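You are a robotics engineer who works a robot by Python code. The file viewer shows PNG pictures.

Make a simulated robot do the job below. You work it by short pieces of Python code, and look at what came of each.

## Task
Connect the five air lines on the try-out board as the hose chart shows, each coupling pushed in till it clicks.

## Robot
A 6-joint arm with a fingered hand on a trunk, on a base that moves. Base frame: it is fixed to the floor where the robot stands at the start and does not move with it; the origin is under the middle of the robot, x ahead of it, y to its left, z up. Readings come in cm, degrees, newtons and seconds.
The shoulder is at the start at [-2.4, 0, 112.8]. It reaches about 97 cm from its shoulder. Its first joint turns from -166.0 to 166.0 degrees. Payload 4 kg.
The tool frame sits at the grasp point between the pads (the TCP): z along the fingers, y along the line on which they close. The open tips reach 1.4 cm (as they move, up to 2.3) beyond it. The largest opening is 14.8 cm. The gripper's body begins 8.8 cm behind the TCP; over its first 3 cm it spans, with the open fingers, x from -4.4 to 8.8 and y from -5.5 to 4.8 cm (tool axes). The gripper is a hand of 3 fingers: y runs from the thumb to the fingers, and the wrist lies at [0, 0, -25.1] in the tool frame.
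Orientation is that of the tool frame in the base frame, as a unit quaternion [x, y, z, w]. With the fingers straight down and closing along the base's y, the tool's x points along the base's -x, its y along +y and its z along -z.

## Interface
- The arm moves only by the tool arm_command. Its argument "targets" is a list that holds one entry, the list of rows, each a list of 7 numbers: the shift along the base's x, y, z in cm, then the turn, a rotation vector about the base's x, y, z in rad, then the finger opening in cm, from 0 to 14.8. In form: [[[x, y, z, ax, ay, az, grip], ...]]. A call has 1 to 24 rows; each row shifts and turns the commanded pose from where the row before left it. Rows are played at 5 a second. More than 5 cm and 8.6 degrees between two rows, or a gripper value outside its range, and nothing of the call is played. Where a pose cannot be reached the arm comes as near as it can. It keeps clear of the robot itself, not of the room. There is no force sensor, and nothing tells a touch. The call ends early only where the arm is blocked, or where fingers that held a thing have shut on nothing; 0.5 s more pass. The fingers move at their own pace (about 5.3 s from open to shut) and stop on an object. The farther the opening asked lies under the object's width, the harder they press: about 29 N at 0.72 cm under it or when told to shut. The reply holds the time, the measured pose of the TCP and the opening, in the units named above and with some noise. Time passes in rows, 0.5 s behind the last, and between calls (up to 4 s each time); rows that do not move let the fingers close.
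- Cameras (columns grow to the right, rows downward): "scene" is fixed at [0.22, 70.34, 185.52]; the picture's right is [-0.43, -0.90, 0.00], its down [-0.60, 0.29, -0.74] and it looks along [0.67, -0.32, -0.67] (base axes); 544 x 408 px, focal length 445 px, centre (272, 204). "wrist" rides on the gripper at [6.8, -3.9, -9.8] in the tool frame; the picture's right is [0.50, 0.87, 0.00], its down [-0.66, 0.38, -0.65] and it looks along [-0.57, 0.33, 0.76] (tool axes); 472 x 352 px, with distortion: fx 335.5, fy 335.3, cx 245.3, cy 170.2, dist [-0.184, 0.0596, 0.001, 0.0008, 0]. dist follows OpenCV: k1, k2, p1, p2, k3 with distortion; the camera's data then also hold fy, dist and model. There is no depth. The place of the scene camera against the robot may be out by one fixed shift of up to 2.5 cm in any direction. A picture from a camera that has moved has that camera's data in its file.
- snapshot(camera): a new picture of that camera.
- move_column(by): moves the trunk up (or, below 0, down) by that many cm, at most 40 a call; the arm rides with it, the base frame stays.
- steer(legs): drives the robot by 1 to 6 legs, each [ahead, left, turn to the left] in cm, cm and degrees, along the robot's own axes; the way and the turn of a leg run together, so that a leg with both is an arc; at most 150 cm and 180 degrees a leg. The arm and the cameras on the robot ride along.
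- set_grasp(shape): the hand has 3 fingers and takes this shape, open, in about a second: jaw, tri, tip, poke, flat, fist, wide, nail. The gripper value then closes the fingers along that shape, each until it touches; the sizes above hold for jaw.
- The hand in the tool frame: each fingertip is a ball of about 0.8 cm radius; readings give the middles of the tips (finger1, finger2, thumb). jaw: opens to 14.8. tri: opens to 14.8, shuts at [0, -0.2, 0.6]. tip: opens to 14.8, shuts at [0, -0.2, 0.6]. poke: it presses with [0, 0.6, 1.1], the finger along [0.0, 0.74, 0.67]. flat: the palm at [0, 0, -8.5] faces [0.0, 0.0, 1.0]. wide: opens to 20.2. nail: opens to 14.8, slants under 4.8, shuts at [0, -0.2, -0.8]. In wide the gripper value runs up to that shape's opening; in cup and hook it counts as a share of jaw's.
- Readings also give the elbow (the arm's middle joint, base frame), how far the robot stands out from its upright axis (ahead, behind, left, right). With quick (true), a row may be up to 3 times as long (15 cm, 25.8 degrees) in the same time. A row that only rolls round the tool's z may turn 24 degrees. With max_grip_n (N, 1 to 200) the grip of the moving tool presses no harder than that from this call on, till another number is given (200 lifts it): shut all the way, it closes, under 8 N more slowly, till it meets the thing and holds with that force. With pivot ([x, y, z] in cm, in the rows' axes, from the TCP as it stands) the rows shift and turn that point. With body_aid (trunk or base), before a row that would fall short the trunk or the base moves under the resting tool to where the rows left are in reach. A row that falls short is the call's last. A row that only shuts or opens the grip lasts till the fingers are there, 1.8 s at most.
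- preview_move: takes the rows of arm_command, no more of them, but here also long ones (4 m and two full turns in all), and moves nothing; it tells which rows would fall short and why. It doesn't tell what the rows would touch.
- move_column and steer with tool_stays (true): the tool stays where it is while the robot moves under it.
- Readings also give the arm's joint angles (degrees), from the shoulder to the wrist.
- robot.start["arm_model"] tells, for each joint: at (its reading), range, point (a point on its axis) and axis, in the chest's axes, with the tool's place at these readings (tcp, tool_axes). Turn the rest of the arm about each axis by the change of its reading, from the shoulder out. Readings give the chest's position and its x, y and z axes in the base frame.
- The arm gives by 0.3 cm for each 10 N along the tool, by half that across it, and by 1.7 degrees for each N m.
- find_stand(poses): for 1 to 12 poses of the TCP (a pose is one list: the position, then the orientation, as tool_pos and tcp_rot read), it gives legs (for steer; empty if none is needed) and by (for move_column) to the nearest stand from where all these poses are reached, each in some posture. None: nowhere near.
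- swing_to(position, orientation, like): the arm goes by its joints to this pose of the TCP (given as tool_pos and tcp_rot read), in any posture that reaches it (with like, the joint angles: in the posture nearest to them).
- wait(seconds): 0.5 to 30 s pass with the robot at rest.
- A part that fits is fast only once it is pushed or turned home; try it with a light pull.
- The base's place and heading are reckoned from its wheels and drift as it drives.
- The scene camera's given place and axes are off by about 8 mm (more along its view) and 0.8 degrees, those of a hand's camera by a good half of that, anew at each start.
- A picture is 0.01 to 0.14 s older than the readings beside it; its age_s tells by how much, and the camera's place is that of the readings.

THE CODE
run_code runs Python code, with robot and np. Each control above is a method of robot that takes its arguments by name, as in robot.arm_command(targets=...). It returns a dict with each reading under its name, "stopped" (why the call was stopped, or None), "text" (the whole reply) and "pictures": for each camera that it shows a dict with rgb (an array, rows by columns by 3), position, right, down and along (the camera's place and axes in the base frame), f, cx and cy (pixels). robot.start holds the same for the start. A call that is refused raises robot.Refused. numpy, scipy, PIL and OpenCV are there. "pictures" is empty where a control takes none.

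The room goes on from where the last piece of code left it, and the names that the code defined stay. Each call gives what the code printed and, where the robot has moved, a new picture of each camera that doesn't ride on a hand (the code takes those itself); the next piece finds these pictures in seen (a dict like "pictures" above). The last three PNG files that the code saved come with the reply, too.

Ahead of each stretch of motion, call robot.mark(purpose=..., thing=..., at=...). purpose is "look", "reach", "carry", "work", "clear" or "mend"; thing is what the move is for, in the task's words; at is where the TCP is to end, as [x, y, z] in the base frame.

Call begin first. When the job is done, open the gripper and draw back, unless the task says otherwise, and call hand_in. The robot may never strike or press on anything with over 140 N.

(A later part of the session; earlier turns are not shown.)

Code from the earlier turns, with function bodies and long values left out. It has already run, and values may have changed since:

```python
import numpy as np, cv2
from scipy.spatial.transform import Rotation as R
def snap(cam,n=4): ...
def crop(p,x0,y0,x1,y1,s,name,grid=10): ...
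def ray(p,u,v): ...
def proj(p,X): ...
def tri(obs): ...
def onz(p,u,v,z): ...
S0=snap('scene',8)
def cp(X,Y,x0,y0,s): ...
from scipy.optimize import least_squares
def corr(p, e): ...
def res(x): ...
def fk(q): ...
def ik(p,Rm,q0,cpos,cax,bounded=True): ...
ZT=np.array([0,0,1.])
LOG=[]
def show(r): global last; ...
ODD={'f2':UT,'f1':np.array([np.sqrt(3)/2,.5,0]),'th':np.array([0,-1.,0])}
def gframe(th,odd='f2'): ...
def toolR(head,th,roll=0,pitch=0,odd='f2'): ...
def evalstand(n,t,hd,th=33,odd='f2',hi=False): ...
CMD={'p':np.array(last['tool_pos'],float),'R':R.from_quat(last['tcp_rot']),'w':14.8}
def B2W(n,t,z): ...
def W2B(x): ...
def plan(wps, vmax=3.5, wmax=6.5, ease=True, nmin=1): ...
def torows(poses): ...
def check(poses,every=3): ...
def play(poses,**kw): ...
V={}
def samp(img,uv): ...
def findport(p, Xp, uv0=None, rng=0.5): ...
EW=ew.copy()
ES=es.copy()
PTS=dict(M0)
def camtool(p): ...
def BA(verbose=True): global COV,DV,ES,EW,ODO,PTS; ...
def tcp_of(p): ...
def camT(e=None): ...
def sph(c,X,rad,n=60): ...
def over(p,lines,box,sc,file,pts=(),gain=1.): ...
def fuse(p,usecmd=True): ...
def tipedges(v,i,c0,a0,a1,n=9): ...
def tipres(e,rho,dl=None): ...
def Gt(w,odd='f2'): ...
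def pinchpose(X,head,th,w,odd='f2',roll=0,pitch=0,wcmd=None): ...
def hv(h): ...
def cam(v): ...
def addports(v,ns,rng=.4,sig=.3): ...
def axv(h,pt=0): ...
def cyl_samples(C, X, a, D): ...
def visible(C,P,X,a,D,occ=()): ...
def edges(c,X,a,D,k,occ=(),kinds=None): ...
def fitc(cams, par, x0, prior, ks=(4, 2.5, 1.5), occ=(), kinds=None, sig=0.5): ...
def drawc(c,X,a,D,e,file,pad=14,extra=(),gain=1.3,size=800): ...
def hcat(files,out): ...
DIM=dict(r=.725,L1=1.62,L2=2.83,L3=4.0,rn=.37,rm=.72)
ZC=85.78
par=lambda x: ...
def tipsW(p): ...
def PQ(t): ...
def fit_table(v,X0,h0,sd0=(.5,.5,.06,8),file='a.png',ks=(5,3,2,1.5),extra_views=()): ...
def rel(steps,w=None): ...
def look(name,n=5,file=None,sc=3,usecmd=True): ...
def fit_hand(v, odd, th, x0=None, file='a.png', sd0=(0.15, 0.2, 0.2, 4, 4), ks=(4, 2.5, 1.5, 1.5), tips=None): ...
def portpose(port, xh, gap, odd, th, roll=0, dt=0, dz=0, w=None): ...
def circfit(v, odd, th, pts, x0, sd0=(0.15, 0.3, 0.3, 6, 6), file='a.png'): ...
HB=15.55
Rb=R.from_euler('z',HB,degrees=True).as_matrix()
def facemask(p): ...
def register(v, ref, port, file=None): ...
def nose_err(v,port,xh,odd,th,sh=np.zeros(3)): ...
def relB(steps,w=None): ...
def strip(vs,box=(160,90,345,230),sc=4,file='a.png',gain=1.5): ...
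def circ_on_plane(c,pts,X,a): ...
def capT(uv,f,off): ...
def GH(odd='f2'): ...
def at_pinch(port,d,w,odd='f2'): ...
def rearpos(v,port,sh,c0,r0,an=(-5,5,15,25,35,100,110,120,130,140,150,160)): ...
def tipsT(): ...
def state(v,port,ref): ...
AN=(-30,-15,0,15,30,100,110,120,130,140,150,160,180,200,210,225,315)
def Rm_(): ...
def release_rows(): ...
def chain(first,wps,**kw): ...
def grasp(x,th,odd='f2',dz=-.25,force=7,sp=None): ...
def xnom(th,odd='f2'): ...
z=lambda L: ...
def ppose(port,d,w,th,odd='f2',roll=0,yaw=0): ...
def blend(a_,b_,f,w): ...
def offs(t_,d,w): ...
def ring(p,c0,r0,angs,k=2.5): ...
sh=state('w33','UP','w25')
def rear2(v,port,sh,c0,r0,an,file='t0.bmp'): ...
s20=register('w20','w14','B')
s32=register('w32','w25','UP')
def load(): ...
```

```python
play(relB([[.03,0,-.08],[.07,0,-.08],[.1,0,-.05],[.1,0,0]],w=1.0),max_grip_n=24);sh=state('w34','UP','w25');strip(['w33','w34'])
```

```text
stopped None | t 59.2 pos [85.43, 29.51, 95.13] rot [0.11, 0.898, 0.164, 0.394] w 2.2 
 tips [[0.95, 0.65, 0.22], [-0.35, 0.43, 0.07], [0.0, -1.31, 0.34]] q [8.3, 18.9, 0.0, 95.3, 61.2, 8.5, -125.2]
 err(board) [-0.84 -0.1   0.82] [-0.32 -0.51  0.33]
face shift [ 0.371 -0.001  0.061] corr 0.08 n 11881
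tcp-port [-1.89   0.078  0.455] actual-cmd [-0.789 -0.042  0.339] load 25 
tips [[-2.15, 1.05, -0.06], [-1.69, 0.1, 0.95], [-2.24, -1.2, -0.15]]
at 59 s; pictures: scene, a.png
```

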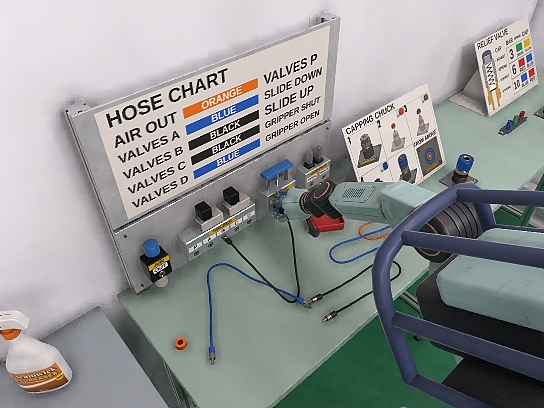

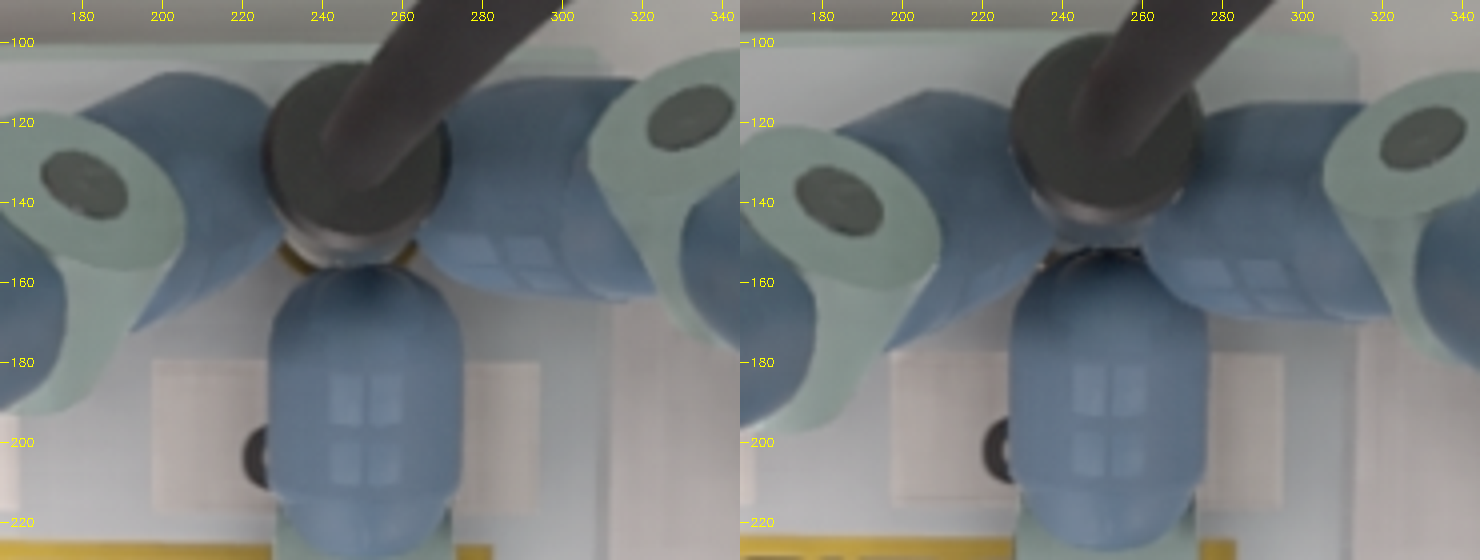

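```python
def state(v,port,ref):
    p=look(v,usecmd=False);sh=register(v,ref,port);tcp=W2B(p['P']-PTS[port])-sh;p['sh']=sh
    print('tcp-port',tcp,'actual-cmd',W2B(p['P']-CMD['p'])-sh,'load',load(),'\ntips',(W2B(p['P']+p['Q'].apply(tipsT())-PTS[port])-sh).round(2).tolist());return sh
def spose(port,d,w,th,odd='f2',roll=0,yaw=0):
    Rm=toolR(HB+yaw,th,roll,0,odd);return (PTS[port]+Rb@np.array(d,float)-Rm@(-.59*ODD[odd]+.52*ZT),R.from_matrix(Rm),w)
ts=spose('UP',[-4.25,.15,-.15],2.6,53);print(W2B(ts[0]-PTS['UP']))
n0=relB([[-.9,0,.6]],2.4)[0]
play([n0,blend(n0,ts,.15,2.7),blend(n0,ts,.45,2.7),blend(n0,ts,.8,2.5),blend(n0,ts,1,2.0),blend(n0,ts,1,1.5),blend(n0,ts,1,.6)],max_grip_n=4)
sh=state('w35','UP','w25');strip(['w34','w35'])
```

```text
[-4.31   0.15   0.634]
stopped None | t 62.8 pos [83.07, 28.9, 94.95] rot [0.112, 0.889, 0.172, 0.409] w 0.74 
 tips [[1.04, 0.6, 0.58], [-0.93, 0.54, 0.47], [0.05, -1.13, 0.64]] q [9.0, 15.2, 0.0, 103.3, 108.6, 8.7, -172.8]
 err(board) [-0.06 -0.08  0.12] [-0.01  0.31  0.08]
face shift [-0.113  0.042 -0.062] corr 0.93 n 10244
tcp-port [-4.298  0.035  0.787] actual-cmd [ 0.012 -0.115  0.152] load 1 
tips [[-4.29, 0.87, 0.06], [-3.41, -0.1, 1.35], [-4.31, -1.1, 0.06]]
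at 63 s; pictures: scene, a.png
```

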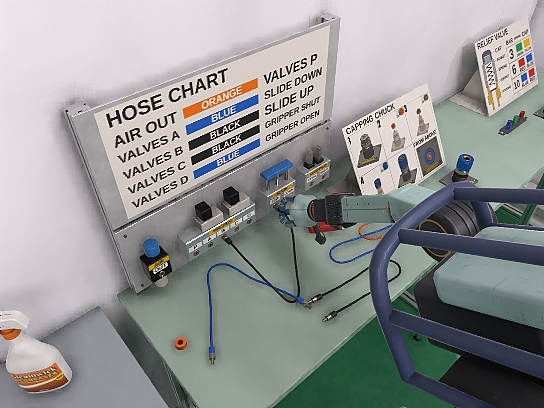

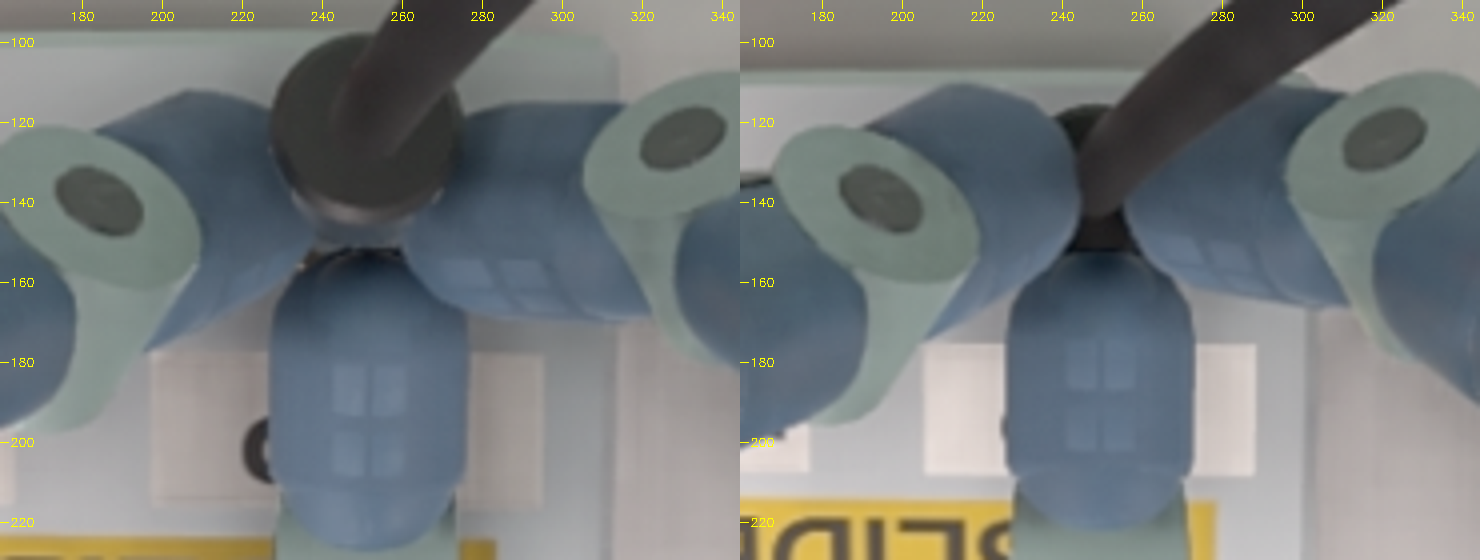

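```python
play(relB([[.35,.05,0],[.3,0,-.04],[.3,0,-.06],[.25,0,-.05]]));sh=state('w36','UP','w25');strip(['w35','w36'])
```

```text
stopped None | t 64.0 pos [83.51, 28.93, 94.91] rot [0.113, 0.889, 0.172, 0.409] w 0.95 
 tips [[0.99, 0.51, 0.48], [-0.72, 0.43, 0.42], [-0.05, -1.13, 0.45]] q [8.7, 16.1, 0.0, 101.9, 104.7, 8.2, -168.7]
 err(board) [-0.83 -0.22  0.23] [ 0.04  0.32 -0.02]
face shift [-0.087 -0.048 -0.032] corr 0.92 n 10509
tcp-port [-3.887  0.075  0.786] actual-cmd [-0.776 -0.125  0.302] load 19 
tips [[-4.03, 0.88, 0.01], [-3.25, -0.07, 1.2], [-3.94, -1.02, 0.11]]
at 64 s; pictures: scene, a.png
```

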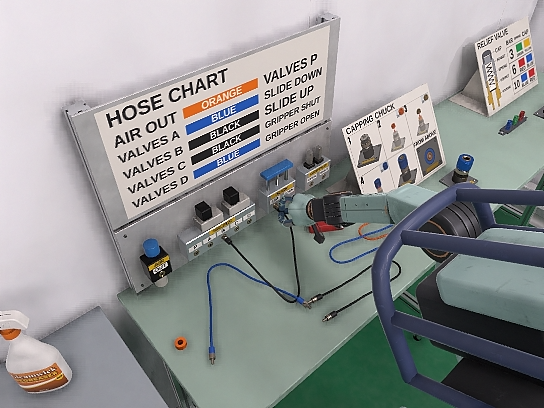

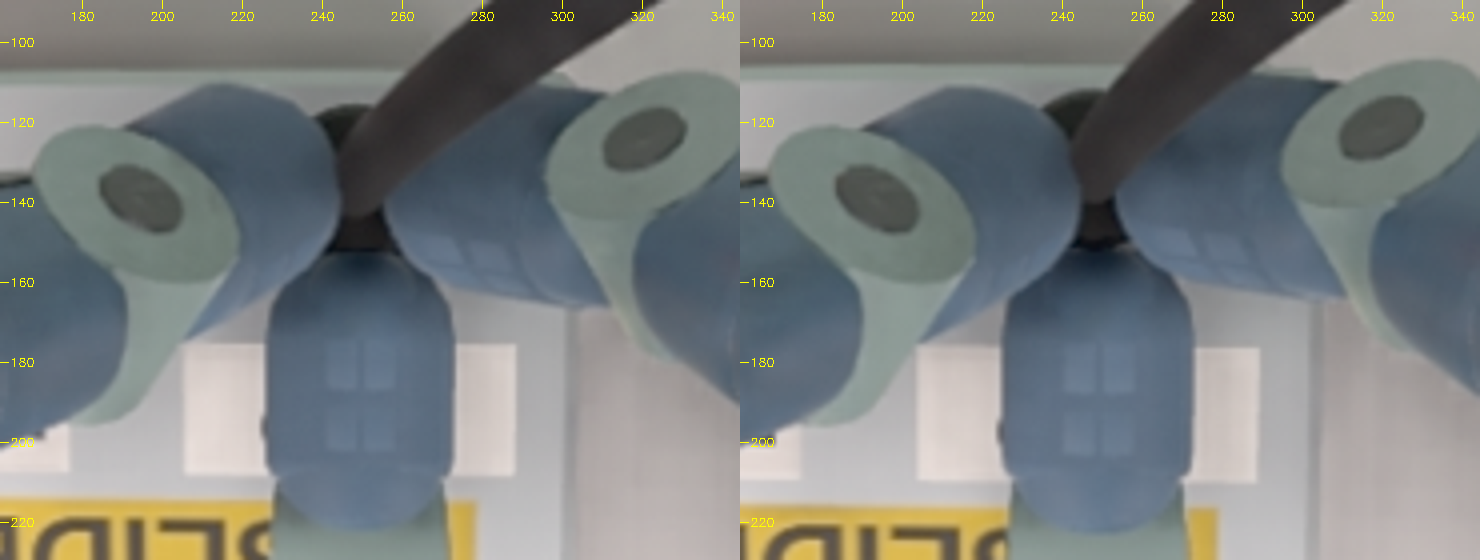

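```python
play(relB([[.15,0,-.04],[.15,0,-.05]]));sh=state('w37','UP','w25');strip(['w36','w37'])
```

```text
stopped None | t 64.6 pos [83.67, 29.02, 94.94] rot [0.112, 0.889, 0.171, 0.409] w 1.04 
 tips [[1.07, 0.49, 0.55], [-0.61, 0.39, 0.25], [-0.05, -1.13, 0.45]] q [8.7, 16.3, 0.0, 101.6, 104.0, 8.2, -168.1]
 err(board) [-0.95 -0.18  0.35] [-0.1   0.35  0.04]
face shift [-0.033 -0.06   0.019] corr 0.91 n 10665
tcp-port [-3.8    0.038  0.76 ] actual-cmd [-0.99  -0.162  0.366] load 27 
tips [[-4.03, 0.88, -0.03], [-3.27, -0.15, 1.27], [-3.93, -1.01, 0.07]]
at 65 s; pictures: scene, a.png
```

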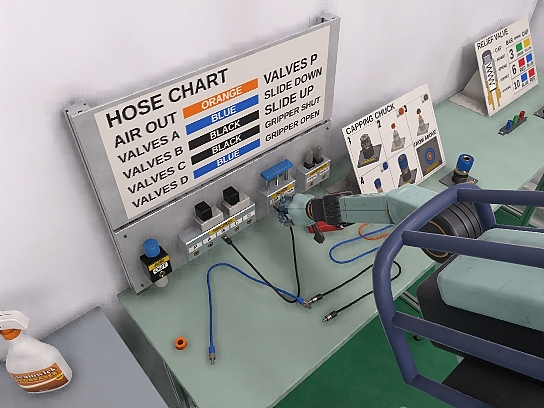

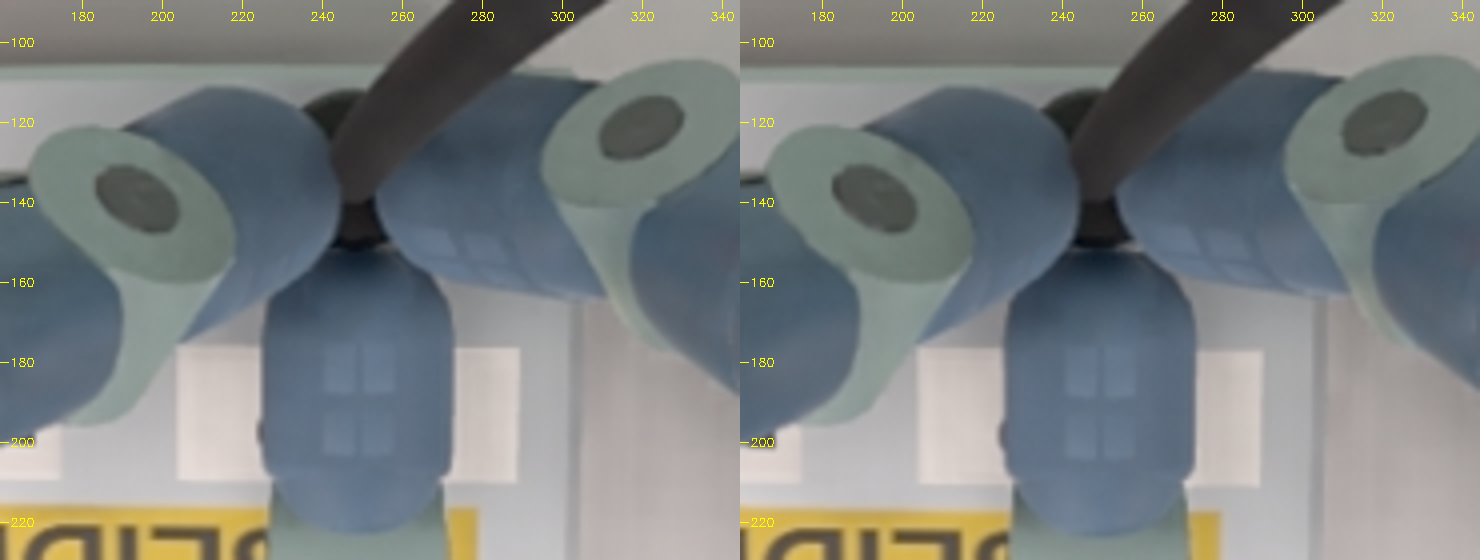

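```python
def atn(v,port,uv,dn):
    c=corr(V[v],EW);o_,d_=ray(c,*uv);X=PTS[port]+Rb@(V[v]['sh']+[dn,0,0]);return W2B(o_+d_*((X-o_)@Rb[:,0])/(d_@Rb[:,0])-X)
for v,vb in[('w35',115.5),('w36',111.8),('w37',111.8)]: print(v,atn(v,'UP',(249,vb),-3.2)+[0,0,.745])
strip(['w35','w37'],box=(215,95,285,170),sc=10,gain=2.2)
S=snap('scene',6);crop(S,255,180,320,235,14,'c.png');print(proj(cam('s0'),[PTS['UP'],PTS['UP']-Rb[:,0]*3]))
```

```text
w35 [ 0.     0.03  -0.109]
w36 [-0.     0.062 -0.205]
w37 [ 0.     0.022 -0.221]
[[272.731 206.077]
 [279.532 211.295]]
at 65 s; pictures: a.png, c.png
```

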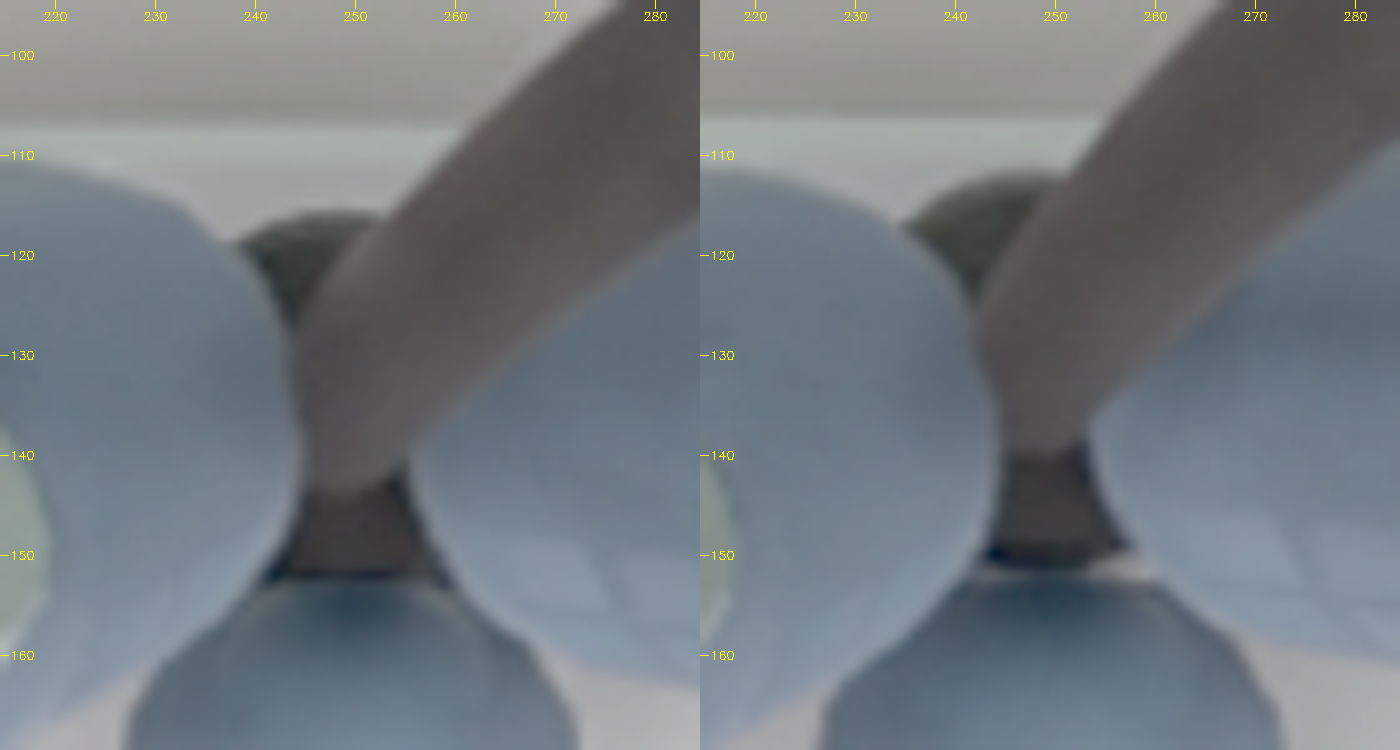

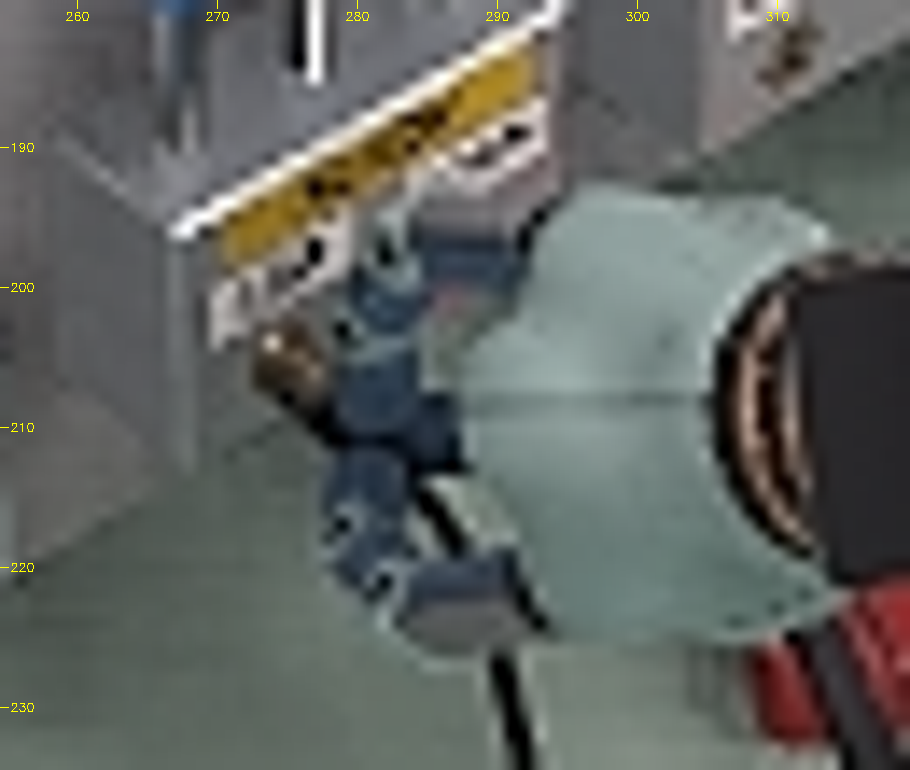

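```python
play(relB([[0,.04,.15],[0,0,.15]]));sh=state('w38','UP','w25');strip(['w37','w38'],box=(215,95,285,170),sc=10,gain=2.2)
```

```text
stopped None | t 65.3 pos [83.68, 29.06, 94.99] rot [0.111, 0.889, 0.17, 0.412] w 1.03 
 tips [[1.07, 0.45, 0.49], [-0.61, 0.39, 0.25], [0.04, -1.25, 0.47]] q [8.5, 16.2, 0.0, 101.8, 106.1, 7.7, -170.3]
 err(board) [-0.93 -0.18  0.1 ] [-0.37  0.1   0.03]
face shift [-0.039 -0.001 -0.004] corr 0.92 n 10563
tcp-port [-3.785  0.061  0.803] actual-cmd [-0.975 -0.179  0.109] load 22 
tips [[-4.04, 0.76, -0.09], [-3.23, -0.07, 1.31], [-3.94, -1.13, 0.12]]
at 65 s; pictures: scene, a.png
```

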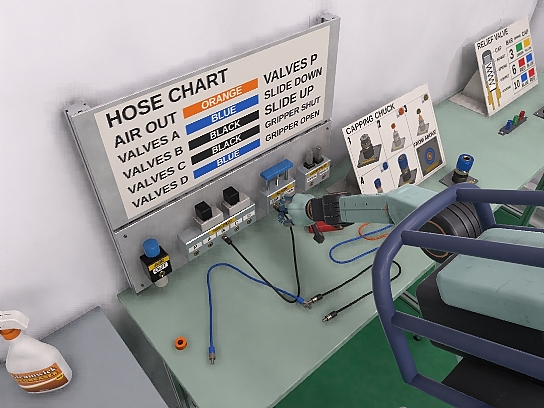

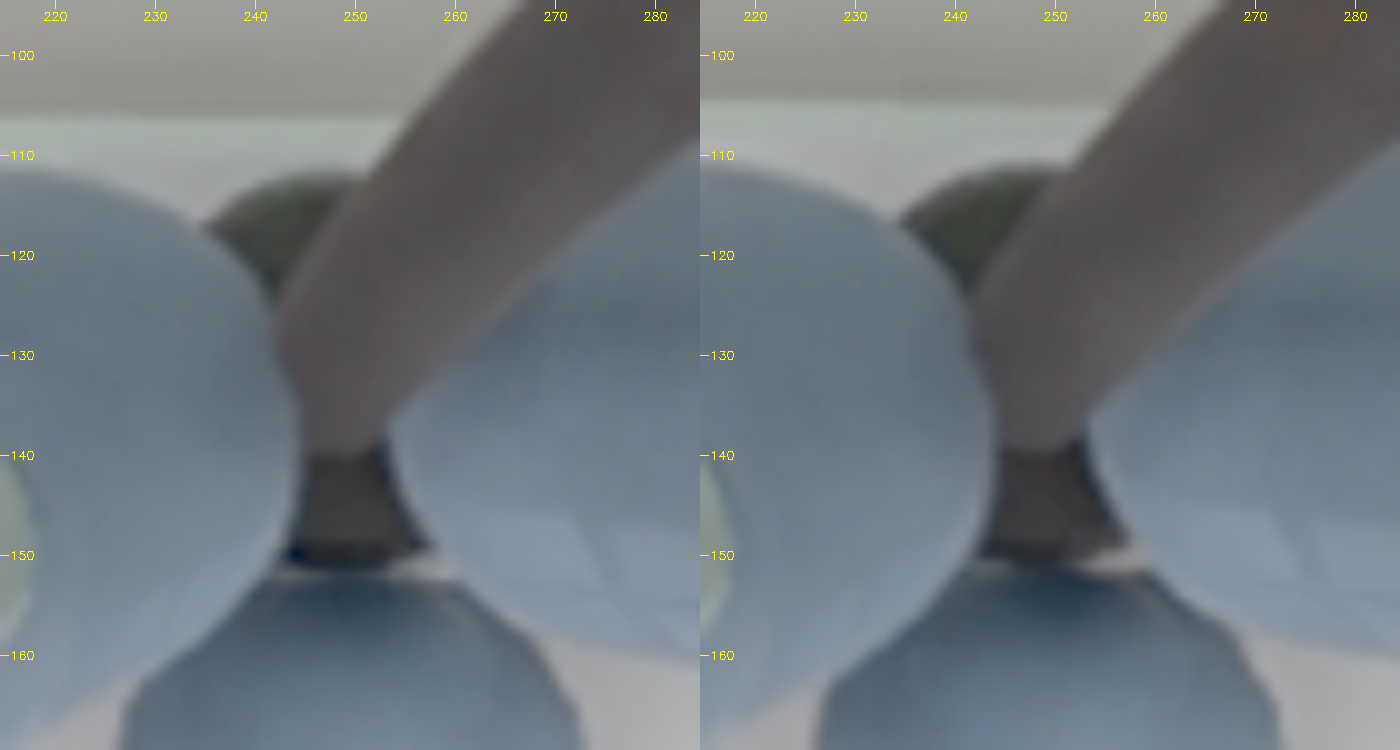

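```python
play(relB([[.08,0,.15],[.08,0,.15]]));sh=state('w39','UP','w25');strip(['w38','w39'],box=(215,95,285,170),sc=10,gain=2.2)
```

```text
stopped None | t 66.2 pos [83.97, 29.15, 95.18] rot [0.114, 0.888, 0.17, 0.411] w 0.99 
 tips [[1.07, 0.45, 0.49], [-0.61, 0.39, 0.25], [0.04, -1.25, 0.47]] q [8.6, 16.4, 0.0, 101.1, 102.8, 7.8, -166.6]
 err(board) [-0.79 -0.17 -0.01] [-0.17  0.17 -0.27]
face shift [-0.041 -0.011  0.011] corr 0.92 n 10191
tcp-port [-3.449  0.08   0.965] actual-cmd [-0.798 -0.16  -0.029] load 15 
tips [[-3.64, 0.83, 0.08], [-2.86, -0.11, 1.48], [-3.58, -1.16, 0.28]]
at 66 s; pictures: scene, a.png
```

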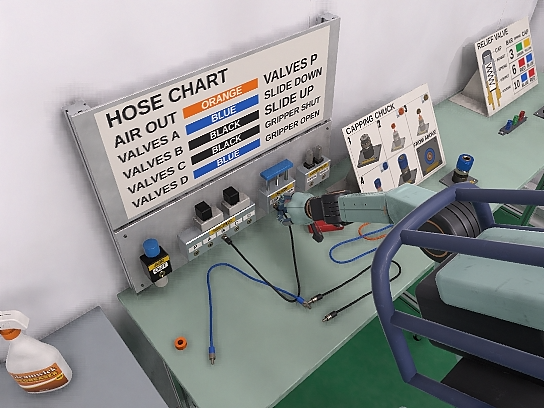

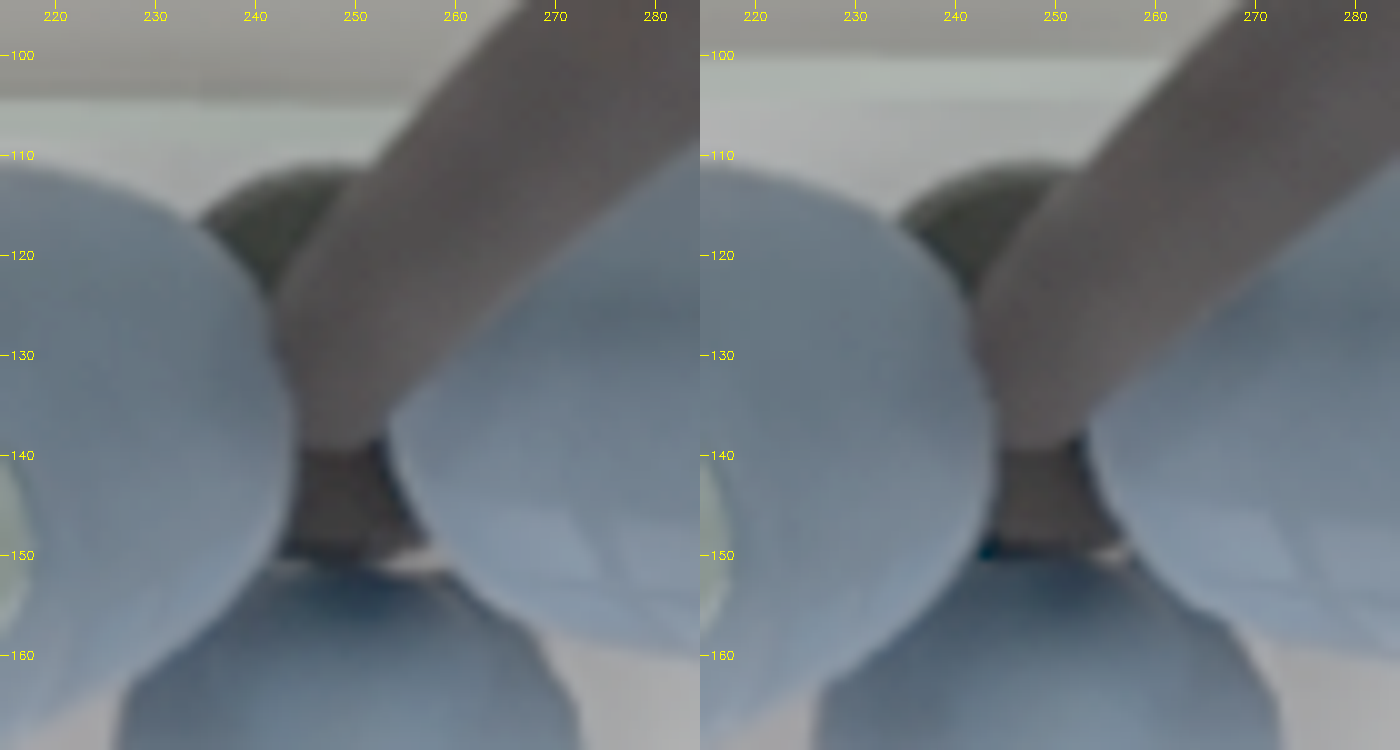

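```python
play(relB([[-.45,0,-.03],[-.5,0,-.05],[-.45,0,0]]),max_grip_n=9);sh=state('w40','UP','w25');strip(['w39','w40'],box=(215,95,285,170),sc=10,gain=2.2)
S=snap('scene',6);crop(S,180,180,460,380,5,'c.png')
```

```text
stopped None | t 67.2 pos [83.3, 29.07, 95.12] rot [0.113, 0.887, 0.173, 0.412] w 0.65 
 tips [[0.78, 0.57, 0.48], [-0.63, 0.37, 0.4], [0.01, -0.97, 0.53]] q [8.7, 15.4, 0.0, 102.8, 110.0, 8.4, -173.9]
 err(board) [-0.06 -0.07  0.01] [ 0.03 -0.11 -0.06]
face shift [-0.15   0.061 -0.026] corr 0.93 n 9402
tcp-port [-3.962  0.106  0.993] actual-cmd [ 0.088 -0.134  0.079] load -1 
tips [[-3.99, 0.89, 0.38], [-3.31, -0.03, 1.49], [-3.96, -0.88, 0.38]]
at 67 s; pictures: scene, a.png, c.png
```

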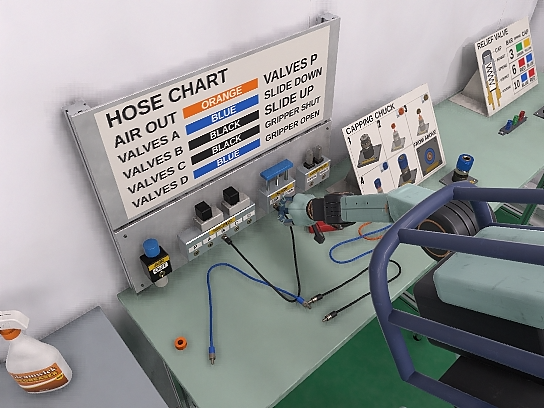

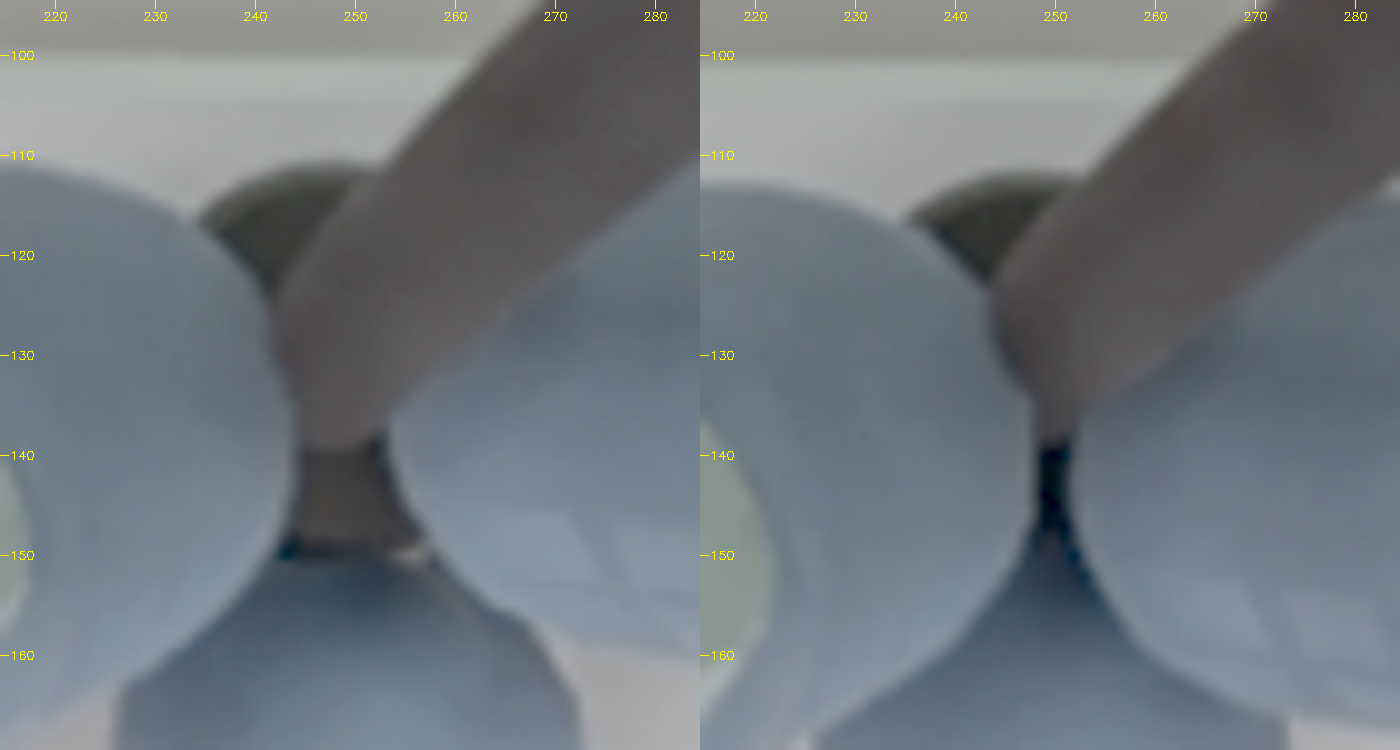

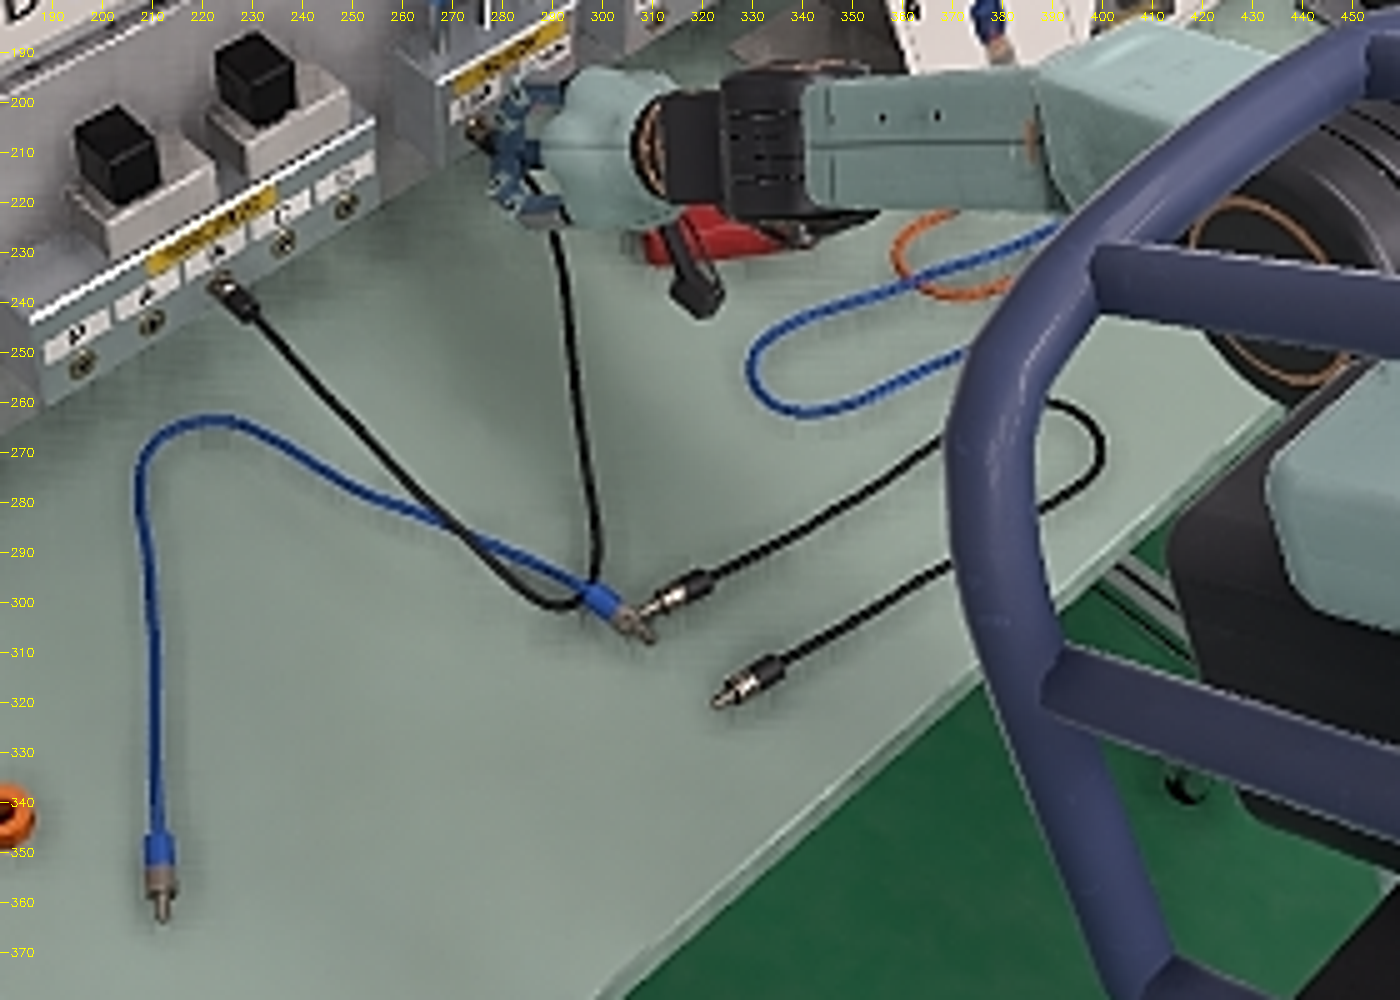

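```python
def scam(S):
    c=corr(S0,ES+DV['s0']);Q=R.from_euler('z',-ODO[2]);c=dict(c);c['rgb']=S['rgb']
    c['position']=Q.apply(c['position']-[18+ODO[0],18+ODO[1],0])+[18,18,0]
    for k in('right','down','along'):c[k]=Q.apply(c[k])
    return c
def scene_coupling(S,ur,ut,file='a.png'):
    c=scam(S);xr=onz(c,*ur,ZC);xt=onz(c,*ut,ZC);d=xt-xr;h=np.degrees(np.arctan2(d[1],d[0]))
    xr=(xr+xt)/2-hv(h)*2.;print(W2B(xr),round(h,1),round(np.linalg.norm(d),2));return np.r_[xr,h]
xb=scene_coupling(S,cp(586,592,180,180,5),cp(653,640,180,180,5))
robot.mark(purpose='clear',thing='black air line, coupling in SLIDE UP',at=[float(v) for v in CMD['p']+Rb@[-1.5,0,.8]])
cur=(CMD['p'],CMD['R'],CMD['w']);tr=spose('UP',[-5.3,.15,.7],3.2,47)
path=[blend(cur,tr,f,w) for f,w in[(.05,1.2),(.2,1.8),(.45,2.4),(.75,2.9),(1,3.3)]];check(path,1);play(path)
sh=state('w41','UP','w25');over(V['w41'],[],(150,40,350,240),5,'a.png',gain=1.5)
```

```text
[67.891 18.86  85.78 ] -157.3 4.5
0 tcp [88.   5.7 95.1] cam [75.5  5.8 94.8] wr [ 68.1   5.7 110.3] q [   9.   15.  103.  106.    8. -170.] e 0.0 dq 4
1 tcp [87.9  5.7 95.2] cam [75.3  5.7 95.1] wr [ 68.1   5.7 110.7] q [   9.   15.  102.   96.    8. -160.] e 0.0 dq 11
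2 tcp [87.5  5.7 95.4] cam [75.   5.7 95.6] wr [ 68.2   5.7 111.4] q [   9.   15.  102.   77.    8. -141.] e 0.0 dq 18
3 tcp [87.2  5.7 95.5] cam [74.6  5.7 96.2] wr [ 68.4   5.7 112.2] q [   9.   14.  101.   58.    9. -122.] e 0.0 dq 19
4 tcp [86.9  5.7 95.7] cam [74.4  5.7 96.6] wr [ 68.5   5.7 112.8] q [   9.   14.  100.   46.   10. -110.] e 0.0 dq 12
stopped None | t 68.5 pos [81.94, 28.61, 95.63] rot [0.117, 0.909, 0.156, 0.368] w 3.32 
 tips [[2.0, 1.17, 0.52], [-2.14, 1.16, 0.53], [-0.04, -2.44, 0.63]] q [9.0, 13.8, 0.0, 100.7, 49.0, 10.4, -113.1]
 err(board) [-0.26 -0.06 -0.05] [ 0.22 -0.13 -0.12]
face shift [-0.142  0.026 -0.04 ] corr 0.97 n 9544
tcp-port [-5.353  0.038  1.478] actual-cmd [-0.075 -0.112 -0.008] load 1 
tips [[-5.91, 2.03, 0.2], [-3.41, -0.13, 2.9], [-5.83, -2.14, 0.19]]
at 69 s; pictures: scene, a.png
```

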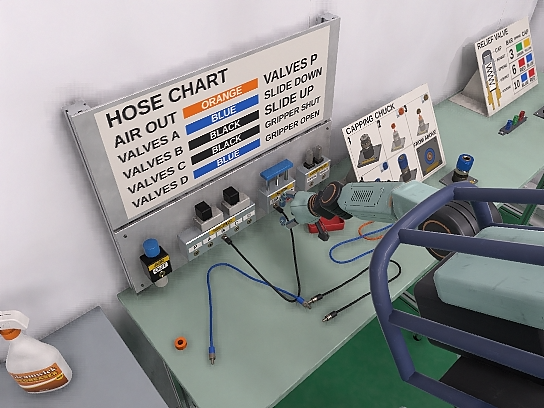

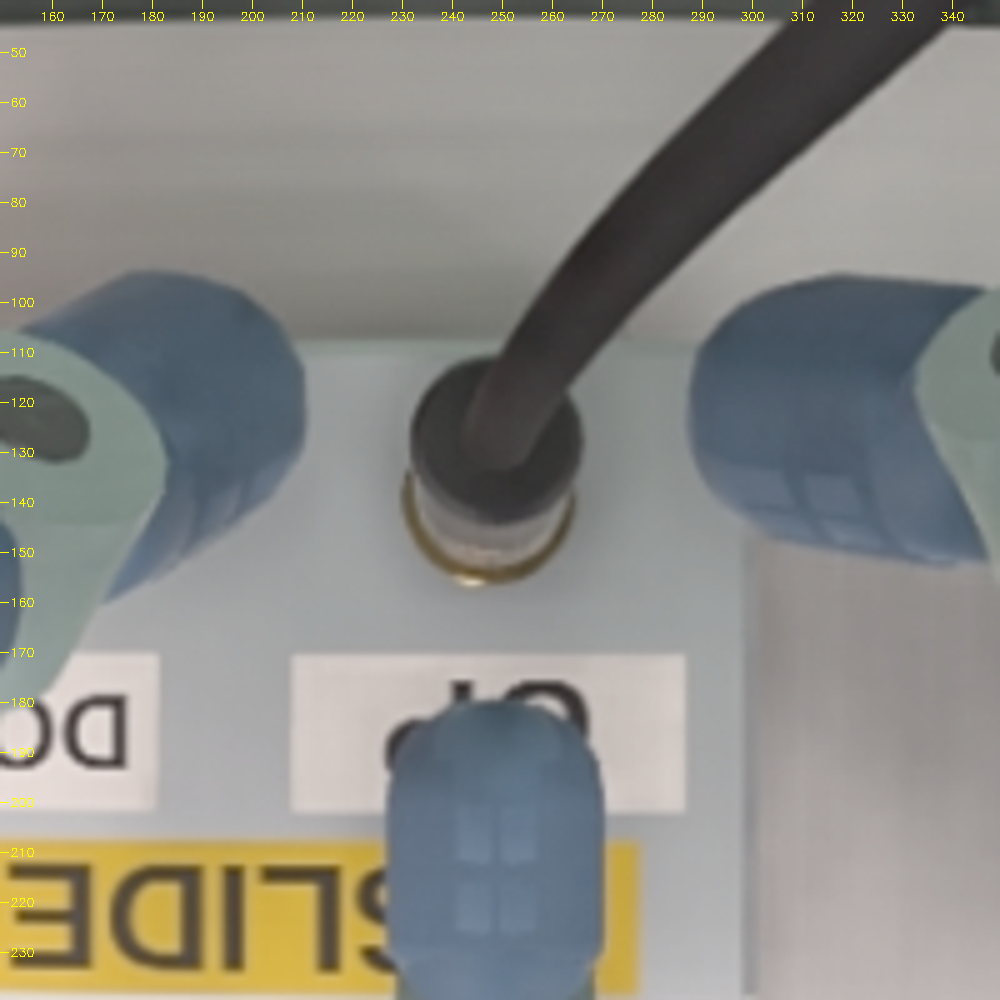

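```python
rear2('w41','UP',sh,(248.8,127.5),17,(-20,-10,0,10,20,30,95,105,120,135,150,165,180,195))
TH=42
path=plan([pinchpose(B2W(81,8,99),-3,36,3.8),pinchpose(B2W(71,16,97),-95,36,4.2),pinchpose(xb[:3]-hv(xb[3])*1.+[0,0,3.6],xb[3],38,4.2)],vmax=3.5,wmax=7.5);check(path,2);print(len(path))
```

```text
w41 rear -2.78 [ 0.039 -0.056] px [248.75 127.87  17.35] res 0.07
0 tcp [85.9  6.  96.7] cam [73.4  6.7 98. ] wr [ 68.1   6.9 114.4] q [  7.  12. 100.  20.  12. -82.] e 0.0 dq 32
1 tcp [84.   6.8 98.7] cam [ 71.8   8.8 100.9] wr [ 67.6   9.3 117.6] q [  4.   9.  99.  -8.  19. -48.] e 0.0 dq 34
3 tcp [ 81.    8.1 100.3] cam [ 69.8  12.8 103.6] wr [ 67.4  13.8 120.6] q [ -2.   7.  97. -26.  34. -18.] e 0.0 dq 14
5 tcp [ 78.7   9.4 100.2] cam [ 69.   16.8 103.5] wr [ 66.9  18.4 120.5] q [ -8.   7.  98. -39.  44.   9.] e 0.0 dq 12
7 tcp [ 76.5  10.7 100. ] cam [ 69.1  20.3 103.3] wr [ 67.5  22.3 120.3] q [-13.   9.  95. -43.  56.  27.] e 0.0 dq 8
9 tcp [74.7 11.9 99.7] cam [ 69.9  23.1 103. ] wr [ 68.8  25.5 120. ] q [-16.  12.  91. -43.  67.  40.] e 0.0 dq 6
11 tcp [73.1 13.1 99.3] cam [ 71.3  25.1 102.6] wr [ 70.8  27.7 119.6] q [-18.  16.  86. -40.  78.  52.] e 0.0 dq 6
13 tcp [71.7 14.2 98.9] cam [ 73.   26.2 102.2] wr [ 73.3  28.9 119.2] q [-19.  20.  79. -36.  87.  62.] e 0.0 dq 5
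15 tcp [70.7 15.2 98.3] cam [ 75.   26.6 101.7] wr [ 75.9  29.  118.6] q [-18.  25.  72. -31.  96.  72.] e 0.0 dq 5
17 tcp [69.9 16.2 97.4] cam [ 76.9  26.1 100.6] wr [ 78.5  28.3 117.6] q [-16.  29.  66. -25. 103.  83.] e 0.0 dq 5
19 tcp [69.1 17.1 95.8] cam [78.4 24.9 98.9] wr [ 80.7  26.7 115.8] q [-14.  33.  62. -18. 107.  94.] e 0.0 dq 6
21 tcp [68.5 17.9 93.7] cam [79.5 23.1 96.7] wr [ 82.3  24.4 113.6] q [-11.  36.  60. -11. 109. 106.] e 0.0 dq 6
23 tcp [68.2 18.7 91.3] cam [80.2 21.  94.3] wr [ 83.3  21.6 111.1] q [ -9.  38.  60.  -3. 108. 118.] e 0.0 dq 6
24 tcp [68.1 18.9 90.7] cam [80.2 20.4 93.6] wr [ 83.4  20.8 110.5] q [ -8.  38.  61.  -1. 107. 121.] e 0.0 dq 3
25
at 69 s; pictures: none, as the robot has not moved
```

```python
robot.mark(purpose='reach',thing='blue air line, first coupling',at=[float(v) for v in xb[:3]+[0,0,1]])
play(path[:6]);p=look('w42',file='a.png');addports('w42',['DOWN','OPEN','SHUT'])
play(path[6:]);p=look('w43',file='w.png')
```

```text
stopped None | t 70.9 pos [73.1, 30.1, 100.15] rot [0.413, 0.857, 0.023, 0.309] w 3.85 
 tips [[2.32, 1.39, 0.58], [-2.28, 1.3, 0.57], [0.06, -2.64, 0.65]] q [-7.8, 6.3, 0.0, 98.1, -39.5, 43.4, 8.6]
 err(board) [-0.17 -0.04 -0.03] [-0.06 -0.06  0.29]
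DOWN [0.7 0.3] 0.11 | OPEN [0.8 0.2] 0.14 | SHUT [-0.1  3.5] 1.51 | 
stopped None | t 75.2 pos [60.48, 36.29, 90.76] rot [0.943, -0.062, -0.293, 0.144] w 4.17 
 tips [[2.52, 1.39, 0.61], [-2.56, 1.36, 0.61], [-0.01, -2.86, 0.65]] q [-7.6, 38.1, 0.0, 60.8, -0.9, 107.5, 121.0]
 err(board) [-0.12 -0.14  0.01] [ 0.03  0.12 -0.26]
at 75 s; pictures: scene, a.png, w.png
```

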